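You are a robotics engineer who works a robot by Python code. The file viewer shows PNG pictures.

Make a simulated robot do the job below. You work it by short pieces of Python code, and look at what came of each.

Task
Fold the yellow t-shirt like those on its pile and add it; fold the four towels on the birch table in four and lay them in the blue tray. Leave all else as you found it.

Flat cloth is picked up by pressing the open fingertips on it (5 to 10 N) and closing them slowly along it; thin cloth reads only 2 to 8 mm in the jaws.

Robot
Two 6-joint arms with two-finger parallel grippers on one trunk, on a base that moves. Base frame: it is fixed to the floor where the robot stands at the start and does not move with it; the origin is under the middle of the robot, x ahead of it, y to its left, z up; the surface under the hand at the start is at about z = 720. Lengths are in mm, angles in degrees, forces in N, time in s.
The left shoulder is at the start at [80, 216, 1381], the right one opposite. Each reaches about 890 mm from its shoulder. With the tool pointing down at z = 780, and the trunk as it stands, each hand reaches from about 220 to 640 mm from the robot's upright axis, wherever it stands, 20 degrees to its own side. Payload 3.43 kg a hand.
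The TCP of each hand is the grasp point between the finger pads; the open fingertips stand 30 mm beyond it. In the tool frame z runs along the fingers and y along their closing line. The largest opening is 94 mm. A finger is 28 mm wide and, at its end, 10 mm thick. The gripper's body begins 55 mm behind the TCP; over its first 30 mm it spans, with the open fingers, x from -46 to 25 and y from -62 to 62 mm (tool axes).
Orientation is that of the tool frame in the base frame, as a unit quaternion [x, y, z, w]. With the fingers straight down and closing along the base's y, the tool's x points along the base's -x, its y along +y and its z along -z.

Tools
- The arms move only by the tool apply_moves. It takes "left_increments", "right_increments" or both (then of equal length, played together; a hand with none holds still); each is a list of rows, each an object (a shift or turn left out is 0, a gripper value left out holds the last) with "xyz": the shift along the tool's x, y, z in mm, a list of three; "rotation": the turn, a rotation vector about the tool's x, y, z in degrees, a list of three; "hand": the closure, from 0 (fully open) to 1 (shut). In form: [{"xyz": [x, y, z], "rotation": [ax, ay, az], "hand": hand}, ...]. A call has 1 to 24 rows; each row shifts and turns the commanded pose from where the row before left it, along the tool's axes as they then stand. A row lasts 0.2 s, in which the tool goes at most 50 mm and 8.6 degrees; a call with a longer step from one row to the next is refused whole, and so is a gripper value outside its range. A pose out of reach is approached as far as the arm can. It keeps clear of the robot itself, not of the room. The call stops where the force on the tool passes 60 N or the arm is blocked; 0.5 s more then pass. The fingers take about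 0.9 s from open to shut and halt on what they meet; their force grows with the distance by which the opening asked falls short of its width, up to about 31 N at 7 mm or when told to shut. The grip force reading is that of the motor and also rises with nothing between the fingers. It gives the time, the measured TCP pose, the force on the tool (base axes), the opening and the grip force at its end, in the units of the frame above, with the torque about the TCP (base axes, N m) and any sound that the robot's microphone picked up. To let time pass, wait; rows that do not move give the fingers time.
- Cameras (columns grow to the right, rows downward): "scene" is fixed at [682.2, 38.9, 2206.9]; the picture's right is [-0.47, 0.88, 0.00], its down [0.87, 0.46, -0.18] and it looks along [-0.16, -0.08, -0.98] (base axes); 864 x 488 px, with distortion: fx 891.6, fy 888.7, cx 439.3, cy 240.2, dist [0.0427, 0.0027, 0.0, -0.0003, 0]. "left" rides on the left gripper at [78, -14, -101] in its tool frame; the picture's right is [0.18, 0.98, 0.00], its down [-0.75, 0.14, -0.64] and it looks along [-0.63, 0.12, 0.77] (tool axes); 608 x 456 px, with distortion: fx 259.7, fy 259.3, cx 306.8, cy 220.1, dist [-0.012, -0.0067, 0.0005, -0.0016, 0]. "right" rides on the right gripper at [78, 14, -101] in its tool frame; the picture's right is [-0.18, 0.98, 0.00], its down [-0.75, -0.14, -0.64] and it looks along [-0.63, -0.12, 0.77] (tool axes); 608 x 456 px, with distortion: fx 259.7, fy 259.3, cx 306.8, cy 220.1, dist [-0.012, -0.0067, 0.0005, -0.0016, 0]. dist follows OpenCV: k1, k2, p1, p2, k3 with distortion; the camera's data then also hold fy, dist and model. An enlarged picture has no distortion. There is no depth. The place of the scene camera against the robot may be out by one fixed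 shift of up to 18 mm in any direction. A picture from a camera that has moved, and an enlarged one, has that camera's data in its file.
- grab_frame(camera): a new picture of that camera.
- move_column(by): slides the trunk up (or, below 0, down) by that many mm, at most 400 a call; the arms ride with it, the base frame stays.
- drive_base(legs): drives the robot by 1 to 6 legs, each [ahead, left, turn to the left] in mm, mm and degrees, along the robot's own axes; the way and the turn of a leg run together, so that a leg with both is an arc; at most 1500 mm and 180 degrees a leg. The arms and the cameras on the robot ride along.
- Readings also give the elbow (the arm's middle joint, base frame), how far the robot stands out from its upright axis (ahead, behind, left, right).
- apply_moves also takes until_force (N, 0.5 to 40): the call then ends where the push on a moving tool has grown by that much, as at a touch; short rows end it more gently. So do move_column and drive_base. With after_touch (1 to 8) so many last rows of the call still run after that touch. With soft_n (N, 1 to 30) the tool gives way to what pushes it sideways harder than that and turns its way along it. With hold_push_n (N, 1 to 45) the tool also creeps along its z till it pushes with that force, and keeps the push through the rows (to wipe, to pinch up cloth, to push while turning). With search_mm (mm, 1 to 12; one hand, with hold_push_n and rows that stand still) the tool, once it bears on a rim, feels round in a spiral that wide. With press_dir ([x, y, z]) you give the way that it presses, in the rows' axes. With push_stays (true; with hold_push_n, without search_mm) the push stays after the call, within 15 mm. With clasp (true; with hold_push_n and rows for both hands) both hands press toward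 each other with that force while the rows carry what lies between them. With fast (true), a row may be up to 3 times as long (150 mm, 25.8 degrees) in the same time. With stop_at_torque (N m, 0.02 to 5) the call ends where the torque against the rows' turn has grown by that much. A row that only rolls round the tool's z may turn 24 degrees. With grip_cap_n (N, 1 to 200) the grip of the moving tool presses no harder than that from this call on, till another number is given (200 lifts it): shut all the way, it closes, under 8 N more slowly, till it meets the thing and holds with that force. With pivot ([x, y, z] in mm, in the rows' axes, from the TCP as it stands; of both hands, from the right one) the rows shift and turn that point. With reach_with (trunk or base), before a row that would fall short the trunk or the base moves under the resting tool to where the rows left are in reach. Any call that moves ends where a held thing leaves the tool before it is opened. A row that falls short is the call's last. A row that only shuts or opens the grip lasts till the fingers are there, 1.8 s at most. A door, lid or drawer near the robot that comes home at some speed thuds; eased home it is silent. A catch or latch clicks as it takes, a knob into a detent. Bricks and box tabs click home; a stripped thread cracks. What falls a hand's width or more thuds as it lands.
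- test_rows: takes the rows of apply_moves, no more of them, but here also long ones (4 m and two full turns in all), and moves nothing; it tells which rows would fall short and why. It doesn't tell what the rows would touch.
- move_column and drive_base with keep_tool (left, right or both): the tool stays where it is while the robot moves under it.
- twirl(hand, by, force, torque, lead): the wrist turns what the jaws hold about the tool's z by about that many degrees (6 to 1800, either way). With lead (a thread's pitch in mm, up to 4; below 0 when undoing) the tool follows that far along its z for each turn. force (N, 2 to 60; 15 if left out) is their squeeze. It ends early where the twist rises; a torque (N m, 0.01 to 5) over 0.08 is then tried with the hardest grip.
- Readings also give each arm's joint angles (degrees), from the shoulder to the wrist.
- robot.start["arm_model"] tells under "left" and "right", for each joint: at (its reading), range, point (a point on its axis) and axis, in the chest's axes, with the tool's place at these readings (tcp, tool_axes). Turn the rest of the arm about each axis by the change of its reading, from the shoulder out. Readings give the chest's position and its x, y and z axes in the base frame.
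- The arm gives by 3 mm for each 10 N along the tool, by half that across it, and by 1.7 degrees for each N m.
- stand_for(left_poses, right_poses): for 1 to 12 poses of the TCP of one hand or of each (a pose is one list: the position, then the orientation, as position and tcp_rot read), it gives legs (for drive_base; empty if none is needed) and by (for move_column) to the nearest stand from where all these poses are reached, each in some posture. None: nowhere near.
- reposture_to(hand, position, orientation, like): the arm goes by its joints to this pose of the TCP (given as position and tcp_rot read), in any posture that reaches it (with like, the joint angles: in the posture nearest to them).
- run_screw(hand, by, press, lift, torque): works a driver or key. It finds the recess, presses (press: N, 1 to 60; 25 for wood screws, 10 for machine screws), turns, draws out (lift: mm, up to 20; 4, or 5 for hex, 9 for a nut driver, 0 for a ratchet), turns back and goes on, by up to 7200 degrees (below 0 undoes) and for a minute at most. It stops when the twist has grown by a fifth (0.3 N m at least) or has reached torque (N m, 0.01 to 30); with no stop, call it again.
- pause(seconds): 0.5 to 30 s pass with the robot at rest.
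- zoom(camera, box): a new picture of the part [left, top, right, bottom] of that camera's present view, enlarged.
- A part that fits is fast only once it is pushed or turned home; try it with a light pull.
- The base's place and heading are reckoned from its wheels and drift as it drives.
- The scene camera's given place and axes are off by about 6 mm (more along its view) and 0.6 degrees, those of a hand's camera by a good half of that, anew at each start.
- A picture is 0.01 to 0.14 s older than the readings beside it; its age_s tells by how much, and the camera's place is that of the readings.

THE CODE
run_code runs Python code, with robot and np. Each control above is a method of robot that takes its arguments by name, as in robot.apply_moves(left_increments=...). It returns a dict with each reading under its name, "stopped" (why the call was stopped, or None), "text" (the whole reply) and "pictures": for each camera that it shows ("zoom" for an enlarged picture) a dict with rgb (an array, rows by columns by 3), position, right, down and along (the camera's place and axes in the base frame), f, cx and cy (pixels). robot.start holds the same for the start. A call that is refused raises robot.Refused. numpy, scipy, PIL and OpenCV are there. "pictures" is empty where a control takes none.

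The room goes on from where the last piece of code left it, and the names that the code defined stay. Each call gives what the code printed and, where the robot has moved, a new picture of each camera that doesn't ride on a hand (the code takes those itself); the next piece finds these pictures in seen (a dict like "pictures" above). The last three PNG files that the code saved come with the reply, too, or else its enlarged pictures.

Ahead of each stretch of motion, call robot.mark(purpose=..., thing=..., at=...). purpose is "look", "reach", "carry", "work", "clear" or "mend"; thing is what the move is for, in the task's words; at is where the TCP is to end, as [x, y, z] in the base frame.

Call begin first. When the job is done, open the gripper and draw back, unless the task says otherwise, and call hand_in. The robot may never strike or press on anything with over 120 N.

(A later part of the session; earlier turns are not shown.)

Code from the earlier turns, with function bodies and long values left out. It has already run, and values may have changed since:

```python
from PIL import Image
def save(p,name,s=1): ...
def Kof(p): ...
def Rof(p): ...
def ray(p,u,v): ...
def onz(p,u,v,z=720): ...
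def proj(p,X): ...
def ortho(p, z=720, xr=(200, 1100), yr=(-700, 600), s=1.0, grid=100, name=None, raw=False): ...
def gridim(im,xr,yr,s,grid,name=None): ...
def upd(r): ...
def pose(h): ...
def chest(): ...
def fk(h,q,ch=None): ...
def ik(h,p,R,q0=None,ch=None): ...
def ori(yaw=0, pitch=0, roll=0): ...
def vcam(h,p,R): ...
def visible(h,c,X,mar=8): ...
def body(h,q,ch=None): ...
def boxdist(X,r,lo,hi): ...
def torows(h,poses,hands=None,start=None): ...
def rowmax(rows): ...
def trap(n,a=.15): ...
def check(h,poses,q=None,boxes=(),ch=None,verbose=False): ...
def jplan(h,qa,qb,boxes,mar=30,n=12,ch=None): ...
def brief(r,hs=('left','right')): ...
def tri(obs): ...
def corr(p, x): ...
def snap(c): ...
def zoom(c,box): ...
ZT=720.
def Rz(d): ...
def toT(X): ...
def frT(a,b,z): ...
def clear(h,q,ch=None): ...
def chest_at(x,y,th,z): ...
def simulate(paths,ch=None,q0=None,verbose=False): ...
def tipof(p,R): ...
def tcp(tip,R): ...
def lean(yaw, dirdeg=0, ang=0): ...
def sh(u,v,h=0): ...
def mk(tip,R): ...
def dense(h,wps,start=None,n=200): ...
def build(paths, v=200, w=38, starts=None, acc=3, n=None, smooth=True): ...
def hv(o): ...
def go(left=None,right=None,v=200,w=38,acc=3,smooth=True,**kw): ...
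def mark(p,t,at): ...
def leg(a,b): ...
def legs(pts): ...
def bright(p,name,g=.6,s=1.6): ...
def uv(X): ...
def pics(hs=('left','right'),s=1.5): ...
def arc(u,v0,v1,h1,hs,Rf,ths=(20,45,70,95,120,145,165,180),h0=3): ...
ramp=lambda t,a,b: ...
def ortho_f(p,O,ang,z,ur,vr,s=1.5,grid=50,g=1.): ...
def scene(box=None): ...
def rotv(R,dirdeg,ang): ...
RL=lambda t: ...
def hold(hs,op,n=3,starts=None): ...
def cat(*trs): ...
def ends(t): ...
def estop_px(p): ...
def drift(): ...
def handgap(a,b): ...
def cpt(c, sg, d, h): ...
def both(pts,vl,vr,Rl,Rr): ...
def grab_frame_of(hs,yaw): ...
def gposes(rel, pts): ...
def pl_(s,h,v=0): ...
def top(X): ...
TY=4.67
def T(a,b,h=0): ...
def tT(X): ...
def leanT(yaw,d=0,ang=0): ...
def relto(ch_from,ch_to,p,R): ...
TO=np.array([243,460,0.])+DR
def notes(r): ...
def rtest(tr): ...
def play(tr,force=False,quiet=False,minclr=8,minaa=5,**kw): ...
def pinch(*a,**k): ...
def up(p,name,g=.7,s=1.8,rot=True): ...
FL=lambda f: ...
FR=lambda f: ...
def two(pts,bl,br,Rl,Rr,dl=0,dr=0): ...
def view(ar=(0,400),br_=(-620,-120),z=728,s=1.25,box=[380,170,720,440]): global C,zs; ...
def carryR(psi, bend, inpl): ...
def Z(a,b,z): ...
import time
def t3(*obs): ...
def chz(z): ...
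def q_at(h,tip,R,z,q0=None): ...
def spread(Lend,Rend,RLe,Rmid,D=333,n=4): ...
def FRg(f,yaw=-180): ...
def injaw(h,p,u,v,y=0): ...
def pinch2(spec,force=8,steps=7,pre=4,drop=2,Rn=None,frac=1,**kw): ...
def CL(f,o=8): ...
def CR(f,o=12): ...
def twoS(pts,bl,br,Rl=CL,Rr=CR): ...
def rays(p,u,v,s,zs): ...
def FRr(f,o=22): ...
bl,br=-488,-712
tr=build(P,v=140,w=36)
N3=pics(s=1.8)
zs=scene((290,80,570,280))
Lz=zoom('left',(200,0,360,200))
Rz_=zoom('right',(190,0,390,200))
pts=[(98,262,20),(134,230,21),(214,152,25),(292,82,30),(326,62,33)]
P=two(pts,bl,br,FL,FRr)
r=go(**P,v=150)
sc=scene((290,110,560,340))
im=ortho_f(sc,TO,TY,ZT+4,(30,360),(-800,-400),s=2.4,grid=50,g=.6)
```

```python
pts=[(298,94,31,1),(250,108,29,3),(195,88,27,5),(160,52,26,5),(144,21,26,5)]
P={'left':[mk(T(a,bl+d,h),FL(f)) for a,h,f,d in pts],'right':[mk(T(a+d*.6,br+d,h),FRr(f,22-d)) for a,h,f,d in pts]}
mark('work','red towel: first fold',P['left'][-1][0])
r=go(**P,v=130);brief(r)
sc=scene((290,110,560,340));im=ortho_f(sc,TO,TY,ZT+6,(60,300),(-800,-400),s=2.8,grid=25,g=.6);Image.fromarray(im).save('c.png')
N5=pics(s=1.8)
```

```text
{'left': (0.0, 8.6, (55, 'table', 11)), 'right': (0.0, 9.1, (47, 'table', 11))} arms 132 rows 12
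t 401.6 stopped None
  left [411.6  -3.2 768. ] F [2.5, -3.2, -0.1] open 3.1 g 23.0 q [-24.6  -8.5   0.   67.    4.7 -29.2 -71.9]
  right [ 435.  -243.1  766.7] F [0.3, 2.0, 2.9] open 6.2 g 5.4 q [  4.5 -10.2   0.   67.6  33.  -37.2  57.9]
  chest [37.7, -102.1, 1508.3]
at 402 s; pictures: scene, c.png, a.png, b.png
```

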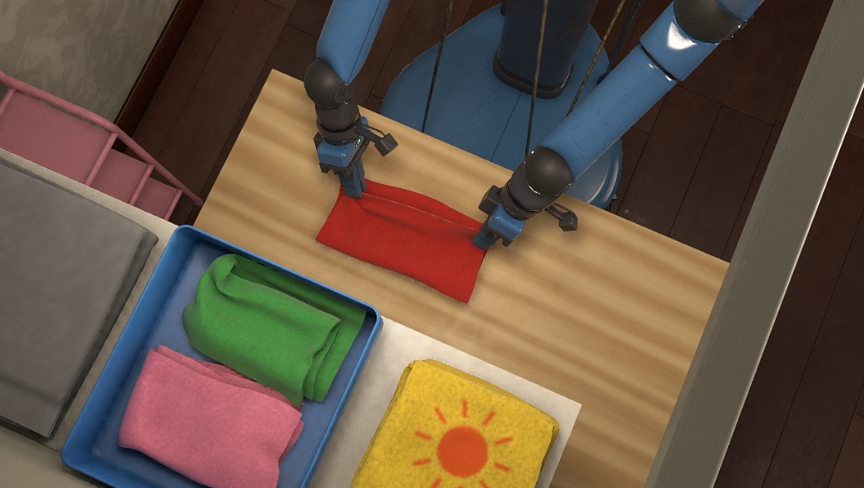

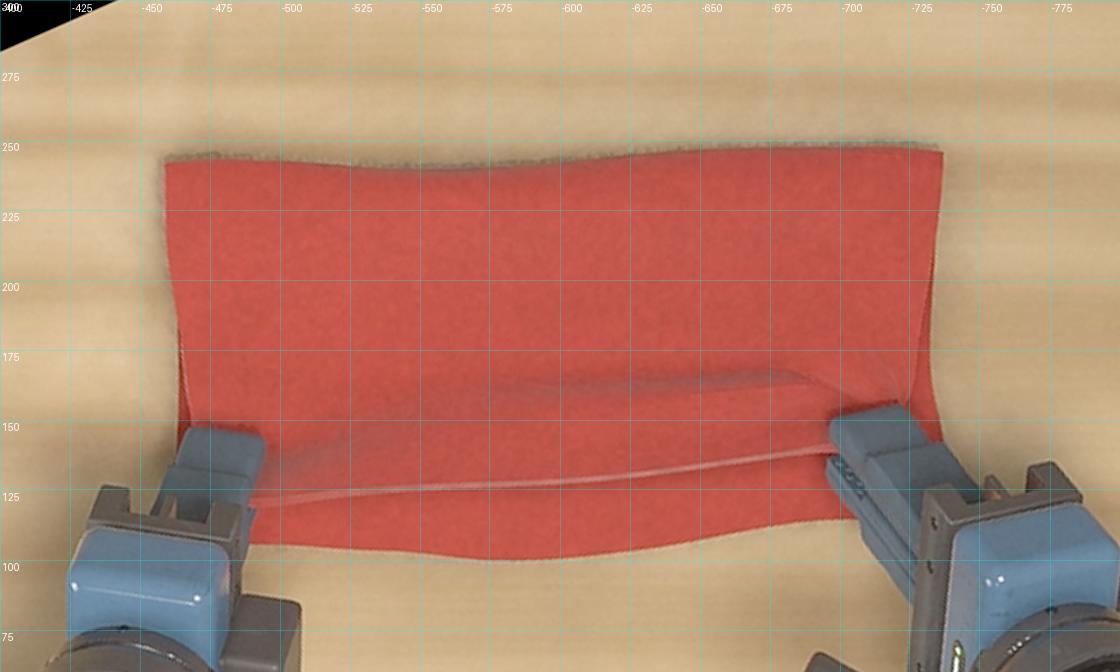

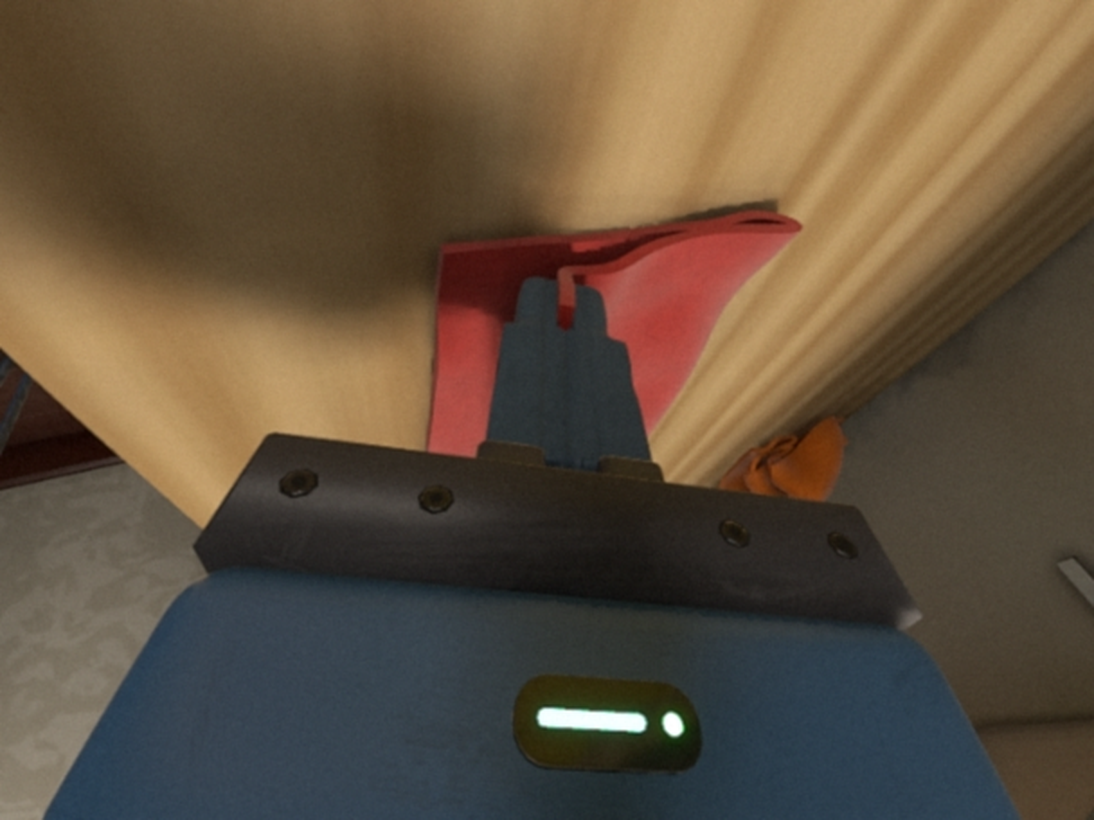

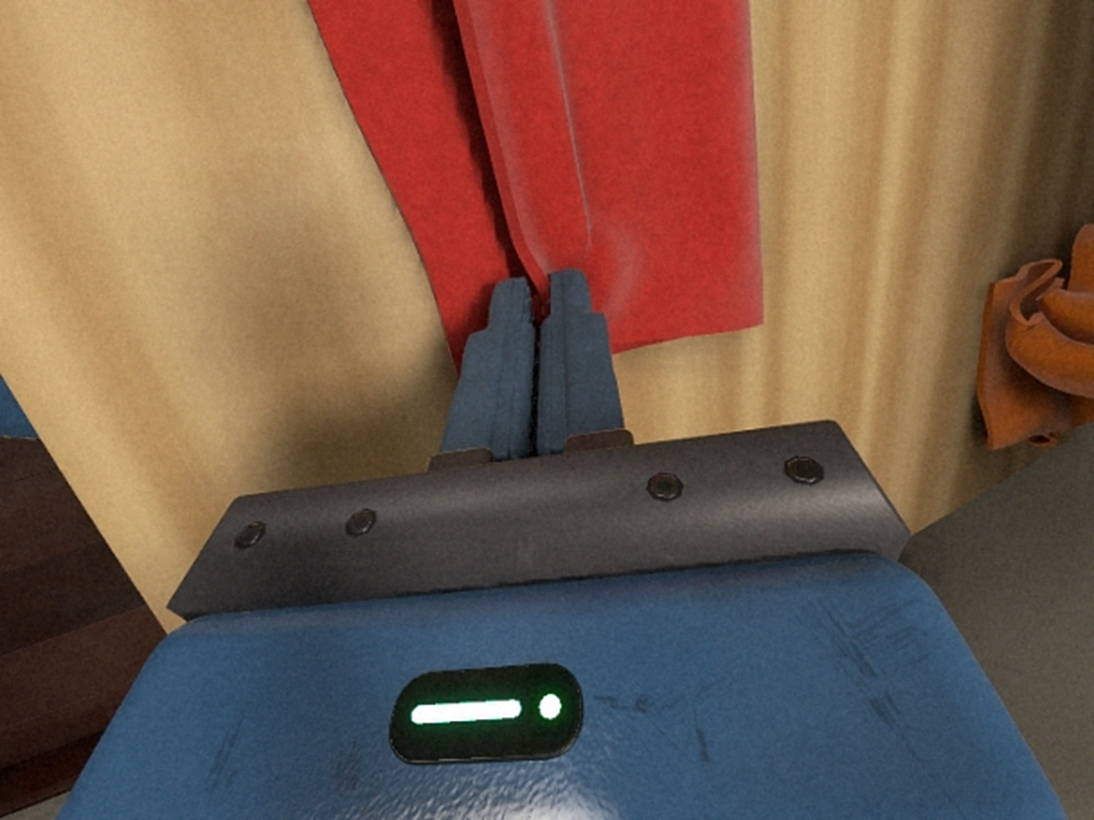

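```python
mark('clear','red towel: let go of the first fold',tcp(T(105,-470,85),FL(18)))
h0=hold(('left','right'),30,4)
P={'left':[mk(T(118,-482,25),FL(24))+(30,),mk(T(96,-480,36),FL(20))+(30,),mk(T(100,-465,85),FL(15))+(30,)],
   'right':[mk(T(120,-709,25),FRr(24,17))+(30,),mk(T(98,-714,36),FRr(20,16))+(30,),mk(T(105,-725,85),FRr(15,13))+(30,)]}
tr=cat(h0,build(P,v=120));r=play(tr);brief(r)
sc=scene((290,110,560,340));im=ortho_f(sc,TO,TY,ZT+6,(60,300),(-800,-400),s=2.8,grid=25,g=.6);Image.fromarray(im).save('c.png')
N6=pics(s=1.8)
```

```text
{'left': (0.0, 6.3, (55, 'table', 0)), 'right': (0.0, 5.6, (46, 'table', 0))} arms 134 rows 11
t 404.9 stopped None
  left [372.   11.8 833.9] F [-0.7, 0.7, -1.2] open 30.2 g 0.0 q [-20.8 -16.8   0.   90.6   9.2 -55.1 -74.8]
  right [ 399.1 -262.1  832.6] F [-0.7, 0.2, -0.8] open 30.2 g 0.0 q [  4.7 -17.9   0.   91.3  16.1 -60.7  77.2]
  chest [37.5, -102.0, 1508.2]
at 405 s; pictures: scene, c.png, a.png, b.png
```

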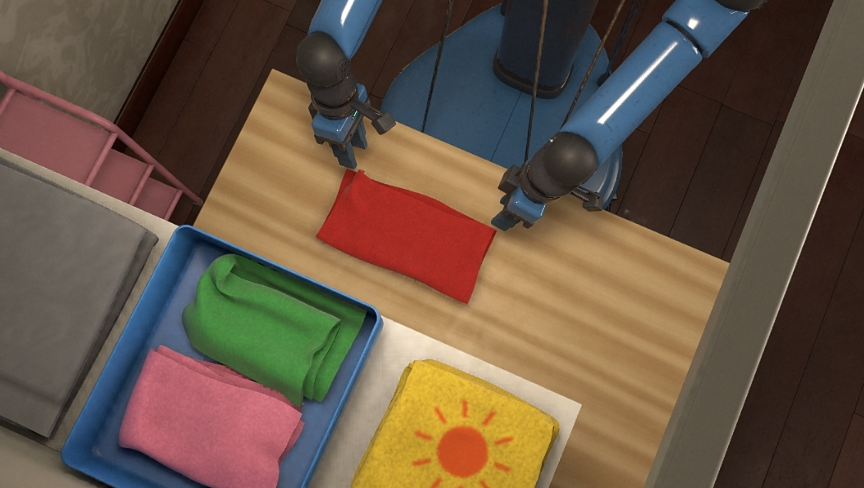

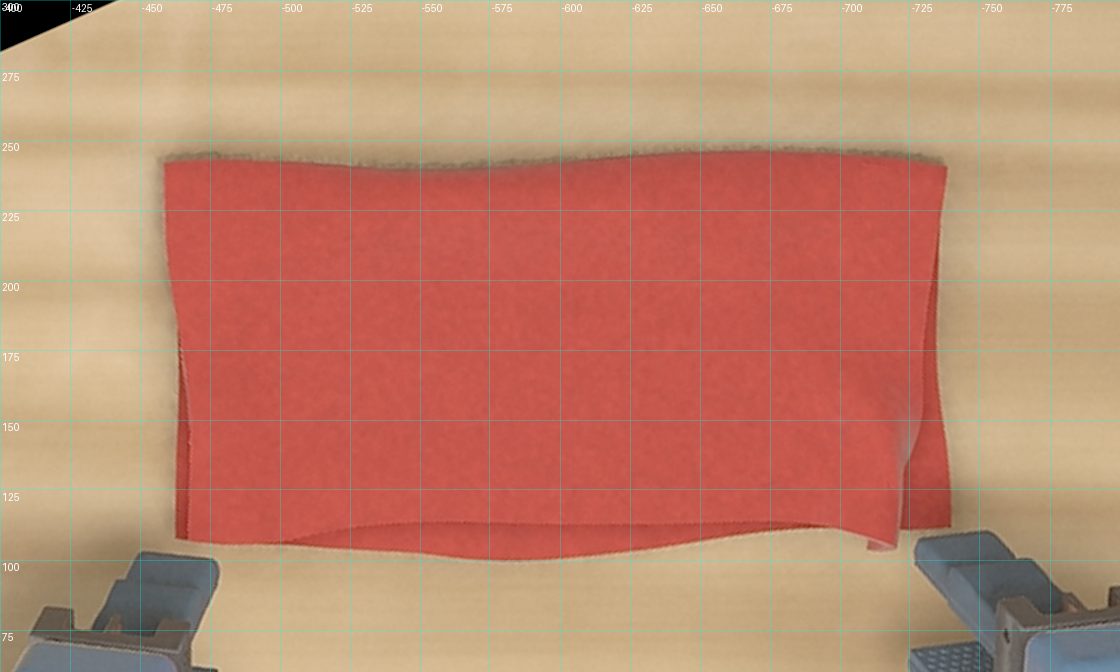

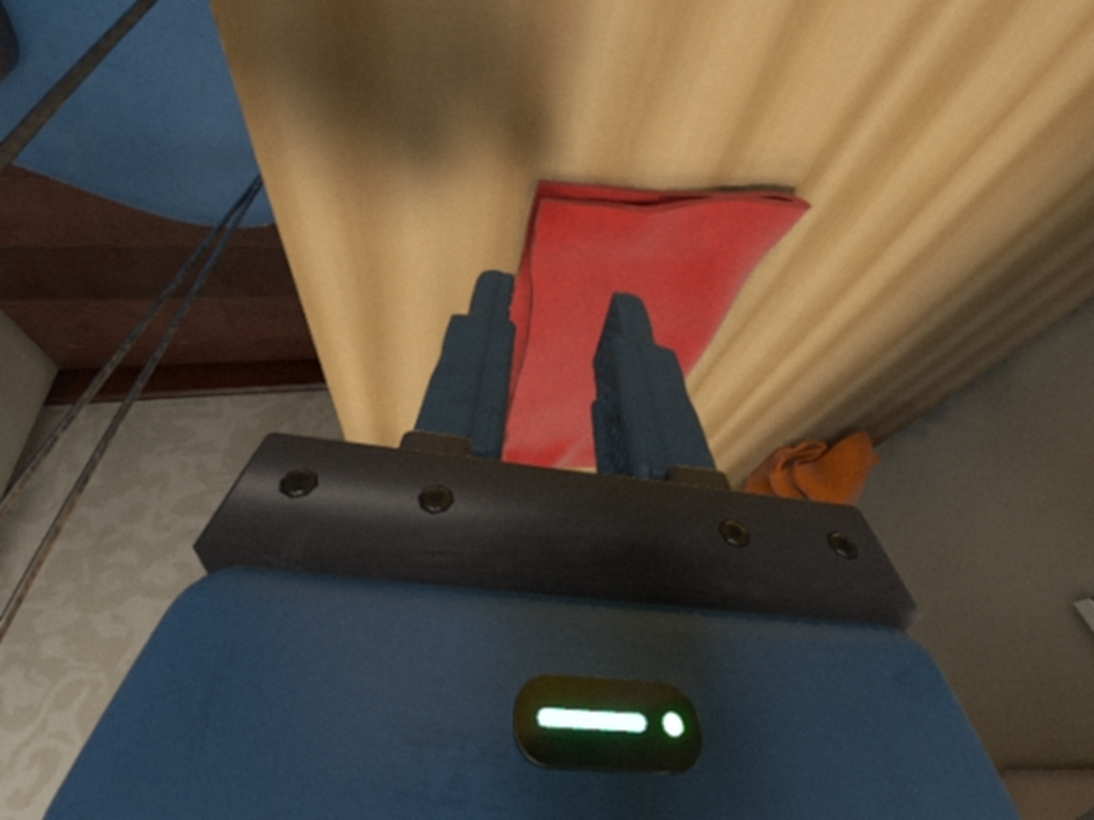

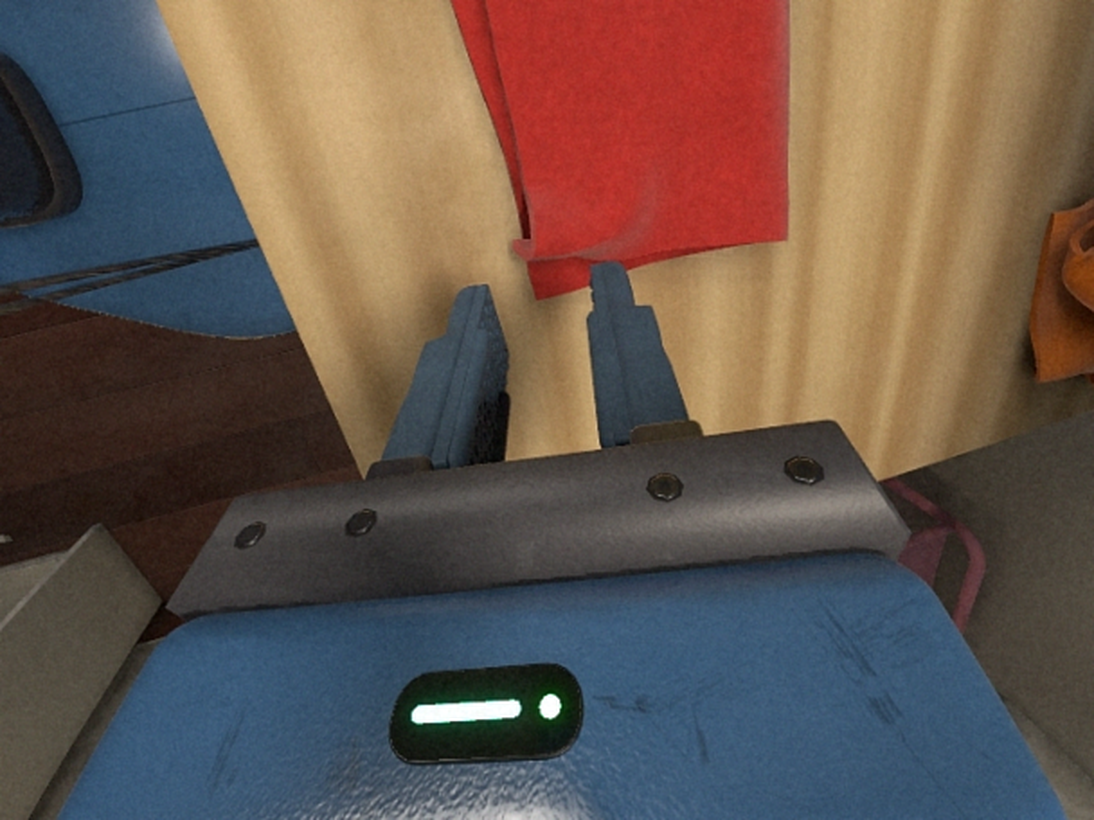

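```python
Rz_=zoom('right',(265,105,345,175));up(Rz_,'b.png',g=.6)
sc2=scene((330,160,385,205));up(sc2,'c.png',s=1.5,g=.6)
```

```text
at 405 s; pictures: b.png, c.png
```

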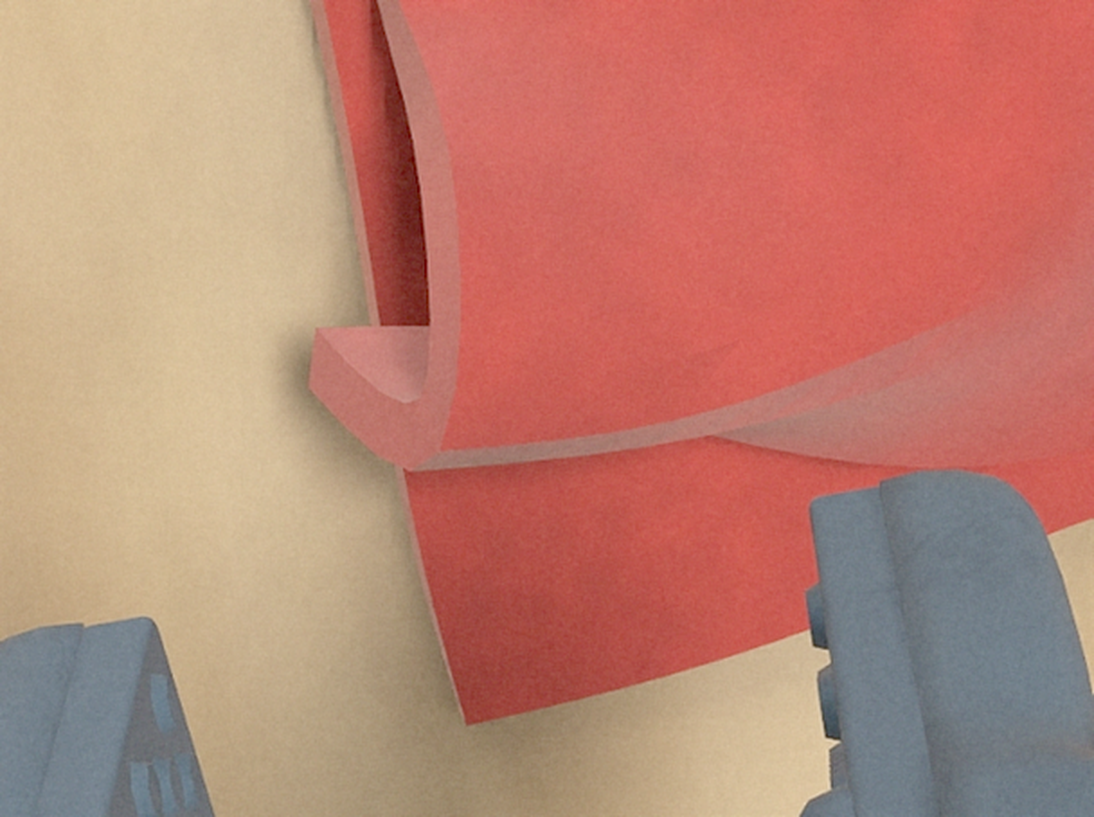

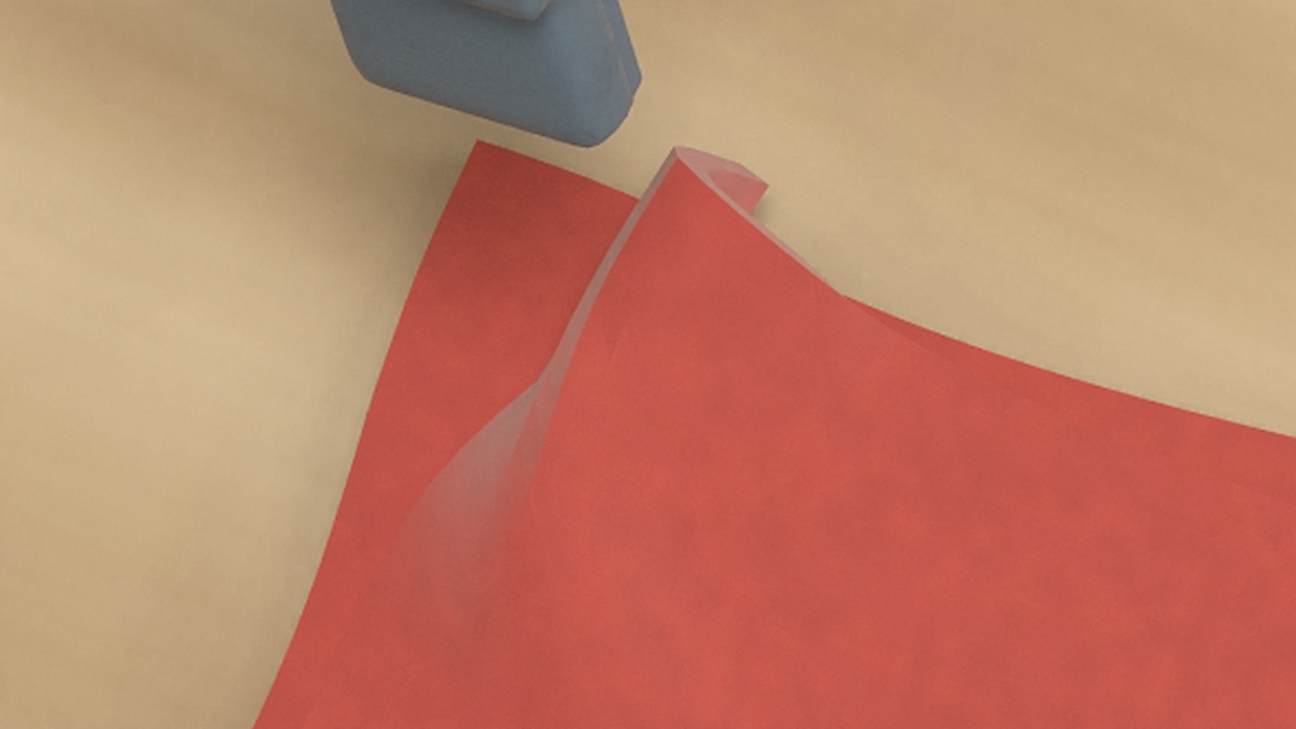

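```python
print('tip',t3((Rz_,316,329,1.8),(sc2,768,186,1.5)),'apex',t3((Rz_,425,460,1.8),(sc2,678,150,1.5)),'corner1',t3((Rz_,467,722,1.8),(sc2,478,141,1.5)))
print([tT(onz(Rz_,u/1.8,v/1.8,ZT+h)).round(1) for u,v,h in[(316,329,4),(311,385,1),(372,320,2),(400,470,2),(467,722,3),(315,20,2),(385,5,10),(430,200,14)]])
```

```text
tip (array([ 106.5, -707.6,   17.2]), [0.6, 0.6]) apex (array([ 109.9, -714.9,   32.9]), [0.5, 0.5]) corner1 (array([ 112.6, -738.8,    8.9]), [0.3, 0.3])
[array([ 108. , -709.9,    4. ]), array([ 107.2, -714.1,    1. ]), array([ 112.4, -710.5,    2. ]), array([ 112.2, -721.3,    2. ]), array([ 113.3, -740.8,    3. ]), array([ 112.7, -690.1,    2. ]), array([ 116.5, -689.7,   10. ]), array([ 116.4, -702. ,   14. ])]
at 405 s; pictures: none, as the robot has not moved
```

```python
R2=leanT(0,-90,11.5)
print([q_at('right',T(178,-477,3),R2,z,[-40,20,0,60,0,-90,40])[1] for z in(1440,1420,1400)])
mark('reach','red towel: left end for the second fold',tcp(T(178,-477,4),R2))
P={'right':[mk(T(145,-610,125),leanT(-45,10,8))+(38,),mk(T(178,-477,135),leanT(0,-90,8))+(38,)],
   'left':[mk(T(130,-350,135),leanT(-50,-50,18))+(46,),mk(T(160,-265,165),leanT(-10,-80,18))+(46,)]}
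tr=build(P,v=200,w=40);rep,aa,qs=simulate(tr);print(rep,aa,qs,rtest(tr))
```

```text
[np.float64(0.0), np.float64(0.0), np.float64(0.0)]
{'right': {'err': np.float64(0.0), 'dq': np.float64(6.4), 'clr': (105, 'shelf', 13)}, 'left': {'err': np.float64(0.0), 'dq': np.float64(5.3), 'clr': (137, 'shelf', 13)}} 89 {'left': array([ 23.2,  -1.6,   0. ,  91.6,  17.6, -94. , -32.4]), 'right': array([-42.2,  21.1,   0. ,  58. ,  -5.9, -84.6,  42.9])} every row is in reach
at 405 s; pictures: scene
```

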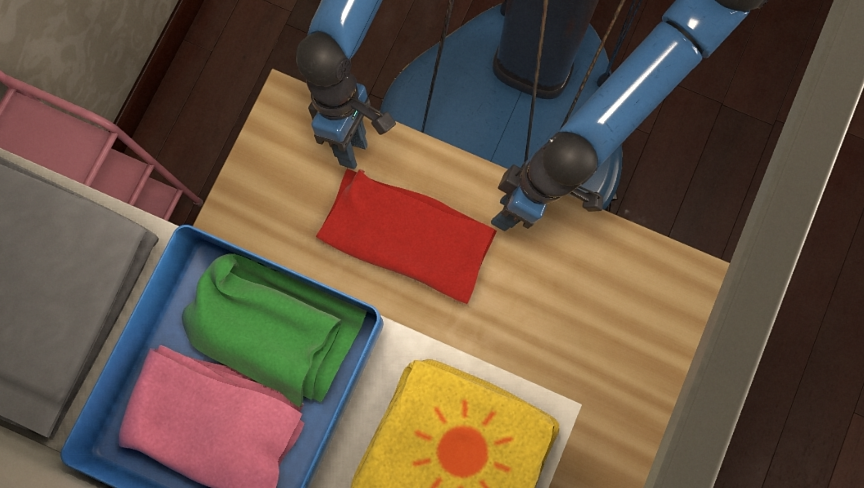

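```python
r=play(tr)
r=upd(robot.move_column(by=-88));brief(r)
N7=snap('right');im=ortho_f(N7,TO,TY,ZT+7,(90,270),(-560,-400),s=5,grid=25,g=.6);Image.fromarray(im).save('a.png')
print(tT(tipof(*pose('right'))))
```

```text
{'right': (0.0, 6.4, (105, 'shelf', 13)), 'left': (0.0, 5.3, (137, 'shelf', 13))} arms 89 rows 14
t 409.8 stopped None
  left [423.  217.  825.5] F [0.0, 2.8, 1.3] open 46.2 g 0.1 q [ 22.8  -1.4   0.   91.5  17.4 -94.1 -32.2]
  right [458.4   3.5 798.2] F [0.3, 0.6, 1.0] open 38.4 g 0.0 q [-42.2  20.9   0.   58.7  -5.8 -85.   42.8]
  chest [37.7, -102.0, 1420.1]
[ 178.  -476.7   48.5]
at 410 s; pictures: scene, a.png
```

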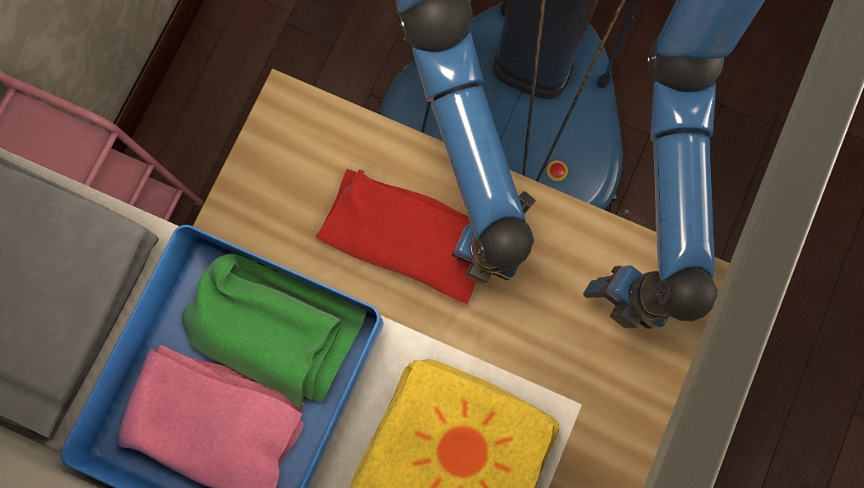

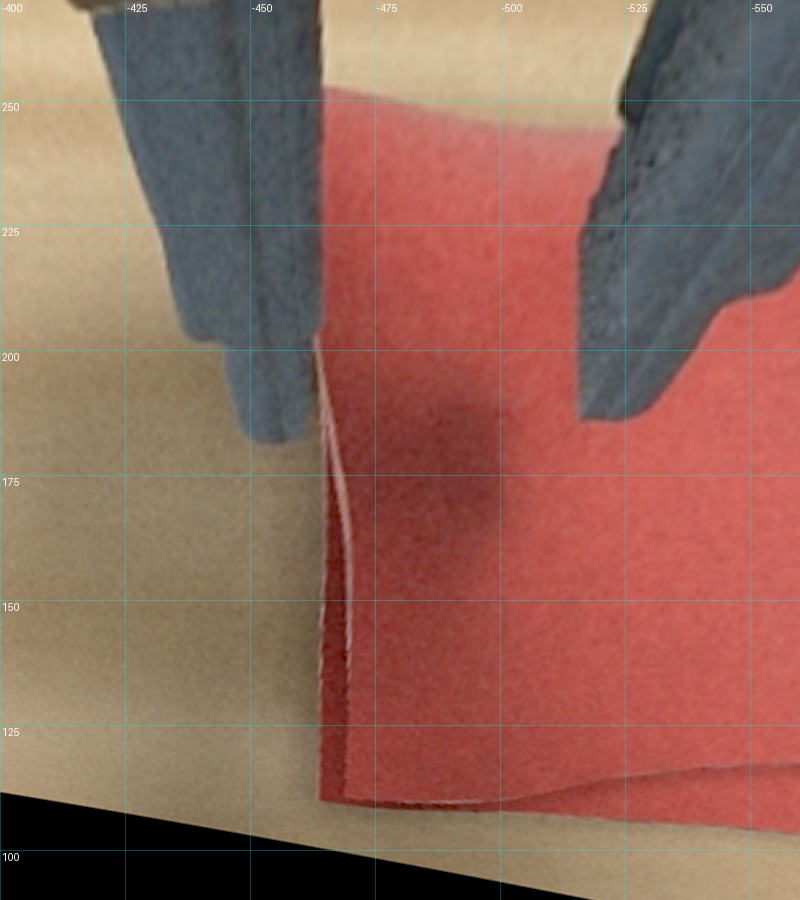

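```python
R2=leanT(0,-90,11.5)
r=go(right=[mk(T(179,-478.5,10),R2)],v=100)
r=pinch2({'right':T(0,-1,0)-T(0,0,0)},force=9,drop=2.5);brief(r,('right',))
Rz_=zoom('right',(200,20,420,240));up(Rz_,'b.png',g=.6)
print(tT(tipof(*pose('right'))))
```

```text
{'right': (0.0, 6.3, (73, 'table', 4))} arms 80 rows 5
t 413.8 stopped None
  right [461.6 -10.2 755. ] F [0.3, 3.9, 7.9] open 7.0 g 13.8 q [-41.9  25.2   0.   43.1  -8.8 -75.7  44.7]
  chest [37.1, -101.8, 1420.2]
[ 180.3 -492.3    5.6]
at 414 s; pictures: scene, b.png
```

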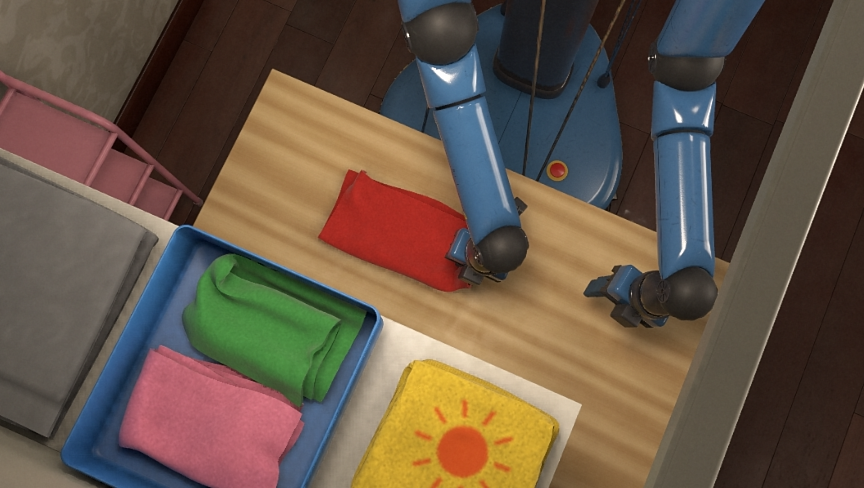

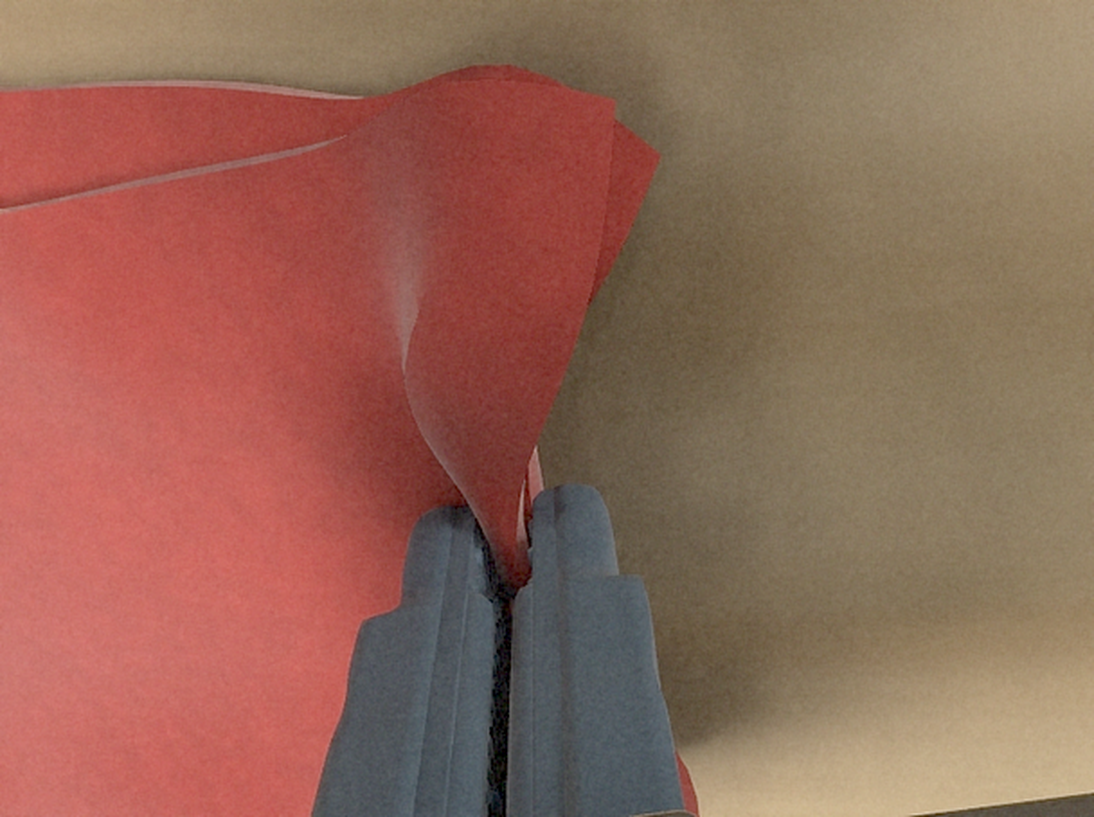

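```python
pts=[(180,-506,44,-8),(180,-546,84,2),(180,-600,97,14),(181,-655,74,26),(181,-692,33,34)]
P=[mk(T(a,b,h),leanT(0,90,f)) for a,b,h,f in pts]
mark('work','red towel: second fold',tcp(T(181,-699,27),leanT(0,90,35)))
r=go(right=P,v=130,w=34);brief(r,('right',))
sc=scene((290,140,480,310));im=ortho_f(sc,TO,TY,ZT+10,(80,280),(-790,-570),s=4,grid=25,g=.6);Image.fromarray(im).save('c.png')
N8=snap('right');up(N8,'b.png',g=.6)
```

```text
{'right': (0.0, 10.0, (61, 'table', 13))} arms 99 rows 14
t 417.0 stopped None
  right [ 480.2 -234.4  774.8] F [1.2, 0.1, -0.2] open 6.4 g 11.6 q [ 10.5   3.4   0.   72.1  33.4 -83.8 -16.8]
  chest [38.0, -102.0, 1420.2]
at 417 s; pictures: scene, c.png, b.png
```

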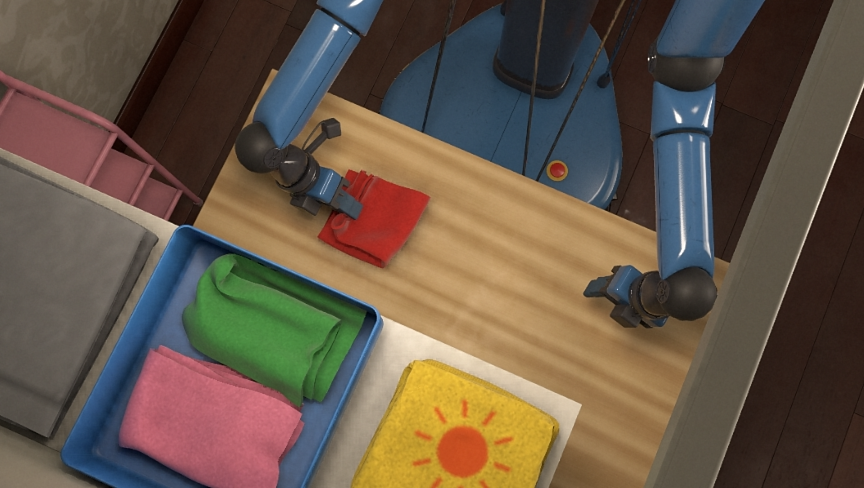

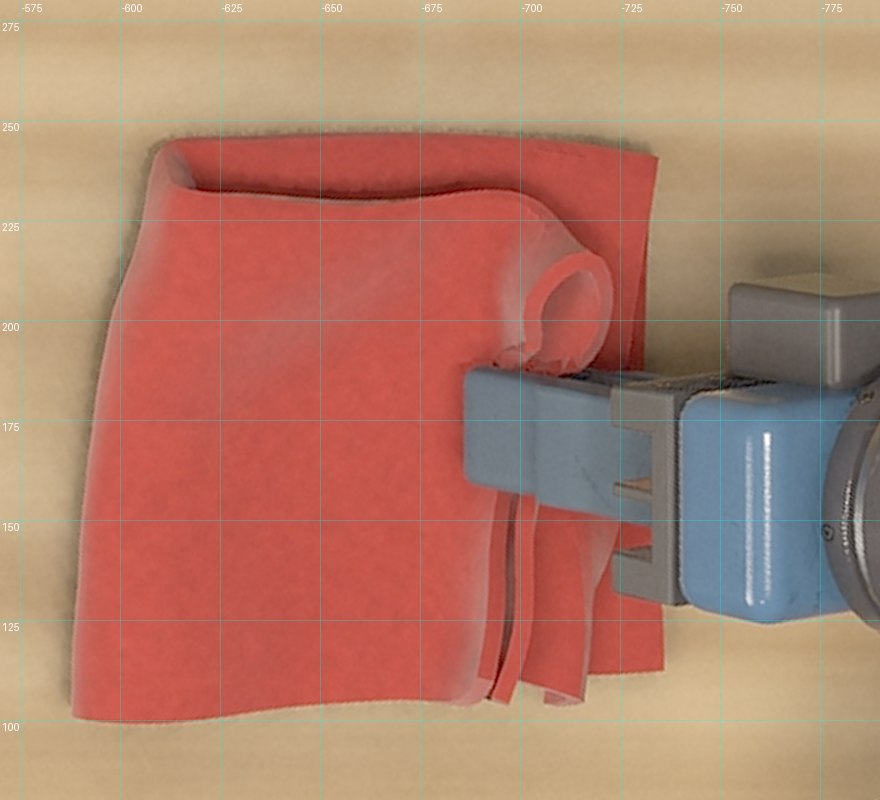

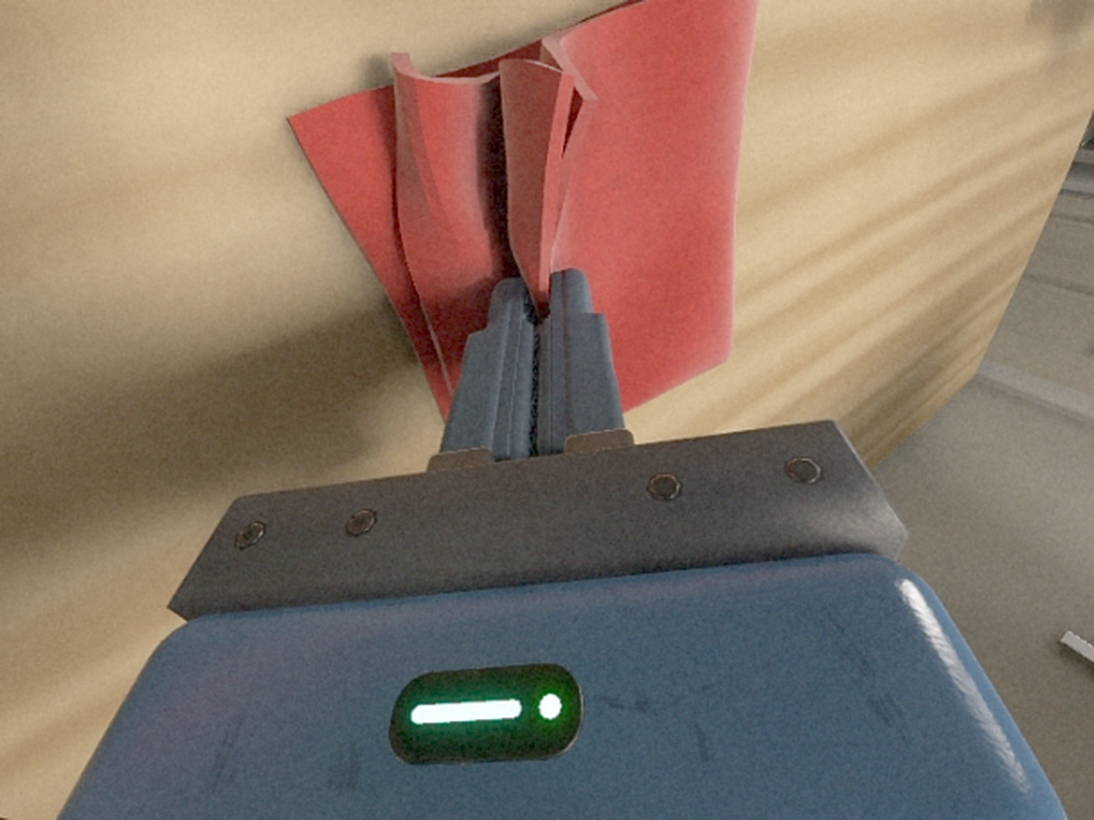

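```python
tr1=build({'right':[mk(T(188,-700,29),leanT(7,90,34))]},v=60)
h0=hold(('right',),46,4,starts=ends(tr1))
tr2=build({'right':[mk(T(186,-725,24),leanT(5,90,30))+(46,),mk(T(184,-756,19),leanT(3,90,27))+(46,),mk(T(182,-765,60),leanT(0,90,24))+(46,)]},v=100,starts=ends(tr1))
r=play(cat(tr1,h0,tr2));brief(r,('right',))
sc=scene((290,140,480,310));im=ortho_f(sc,TO,TY,ZT+10,(80,280),(-790,-570),s=4,grid=25,g=.6);Image.fromarray(im).save('c.png')
N8=snap('right');up(N8,'b.png',g=.6)
```

```text
{'right': (0.0, 4.7, (55, 'table', 3))} arms 321 rows 15
t 421.0 stopped None
  right [ 486.7 -299.8  807.4] F [-0.2, 1.5, -2.0] open 46.5 g 0.0 q [ 15.9   2.6   0.   82.3  23.  -91.9 -16.5]
  chest [38.0, -102.0, 1420.2]
at 421 s; pictures: scene, c.png, b.png
```

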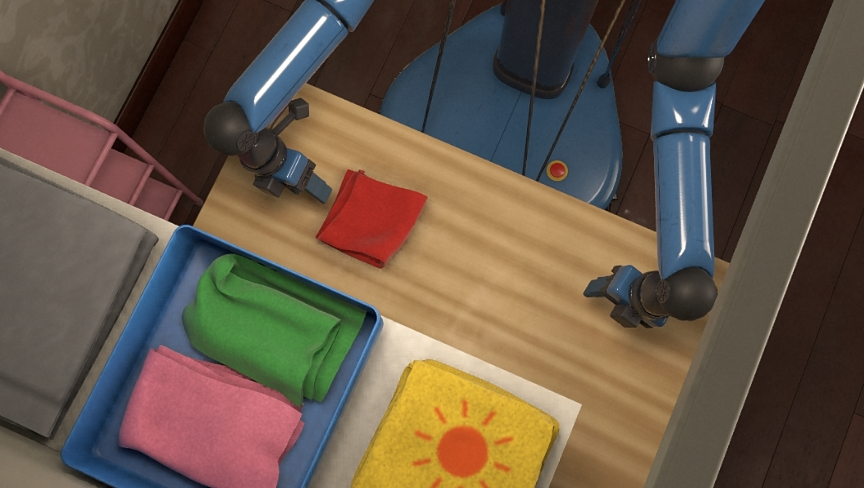

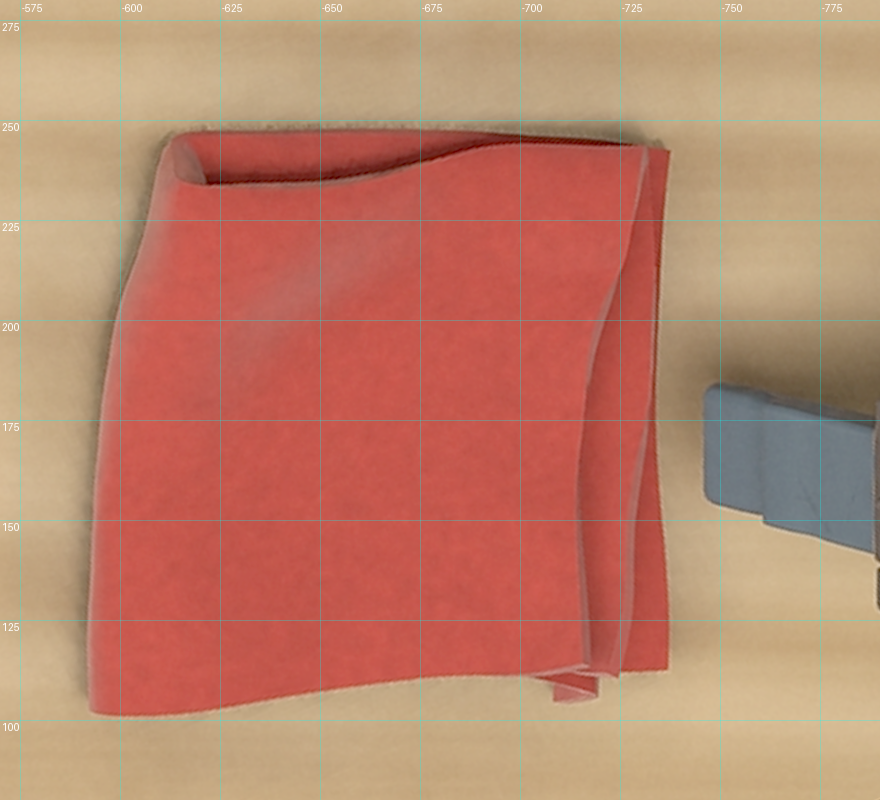

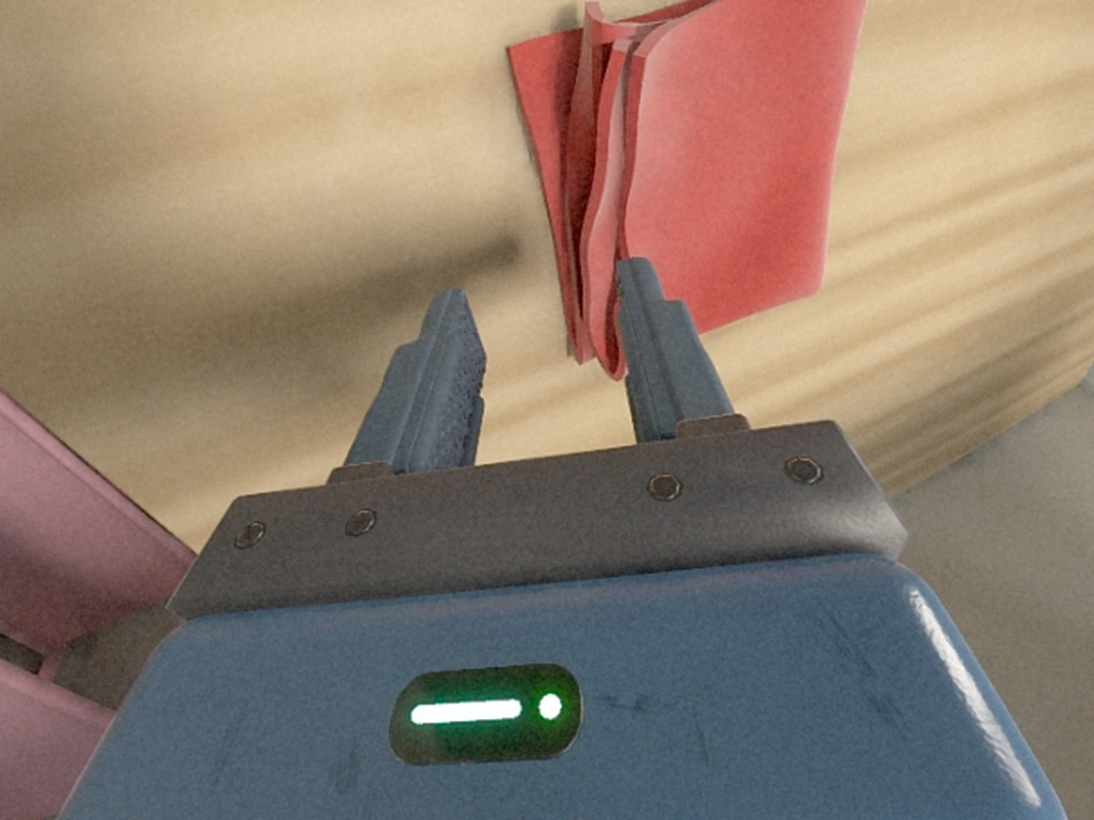

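```python
p=scene(); save(p,'a.png',1.6)
pl=snap('left');pr=snap('right')
up(pl,'b.png');up(pr,'c.png')
```

```text
at 421 s; pictures: a.png, b.png, c.png
```

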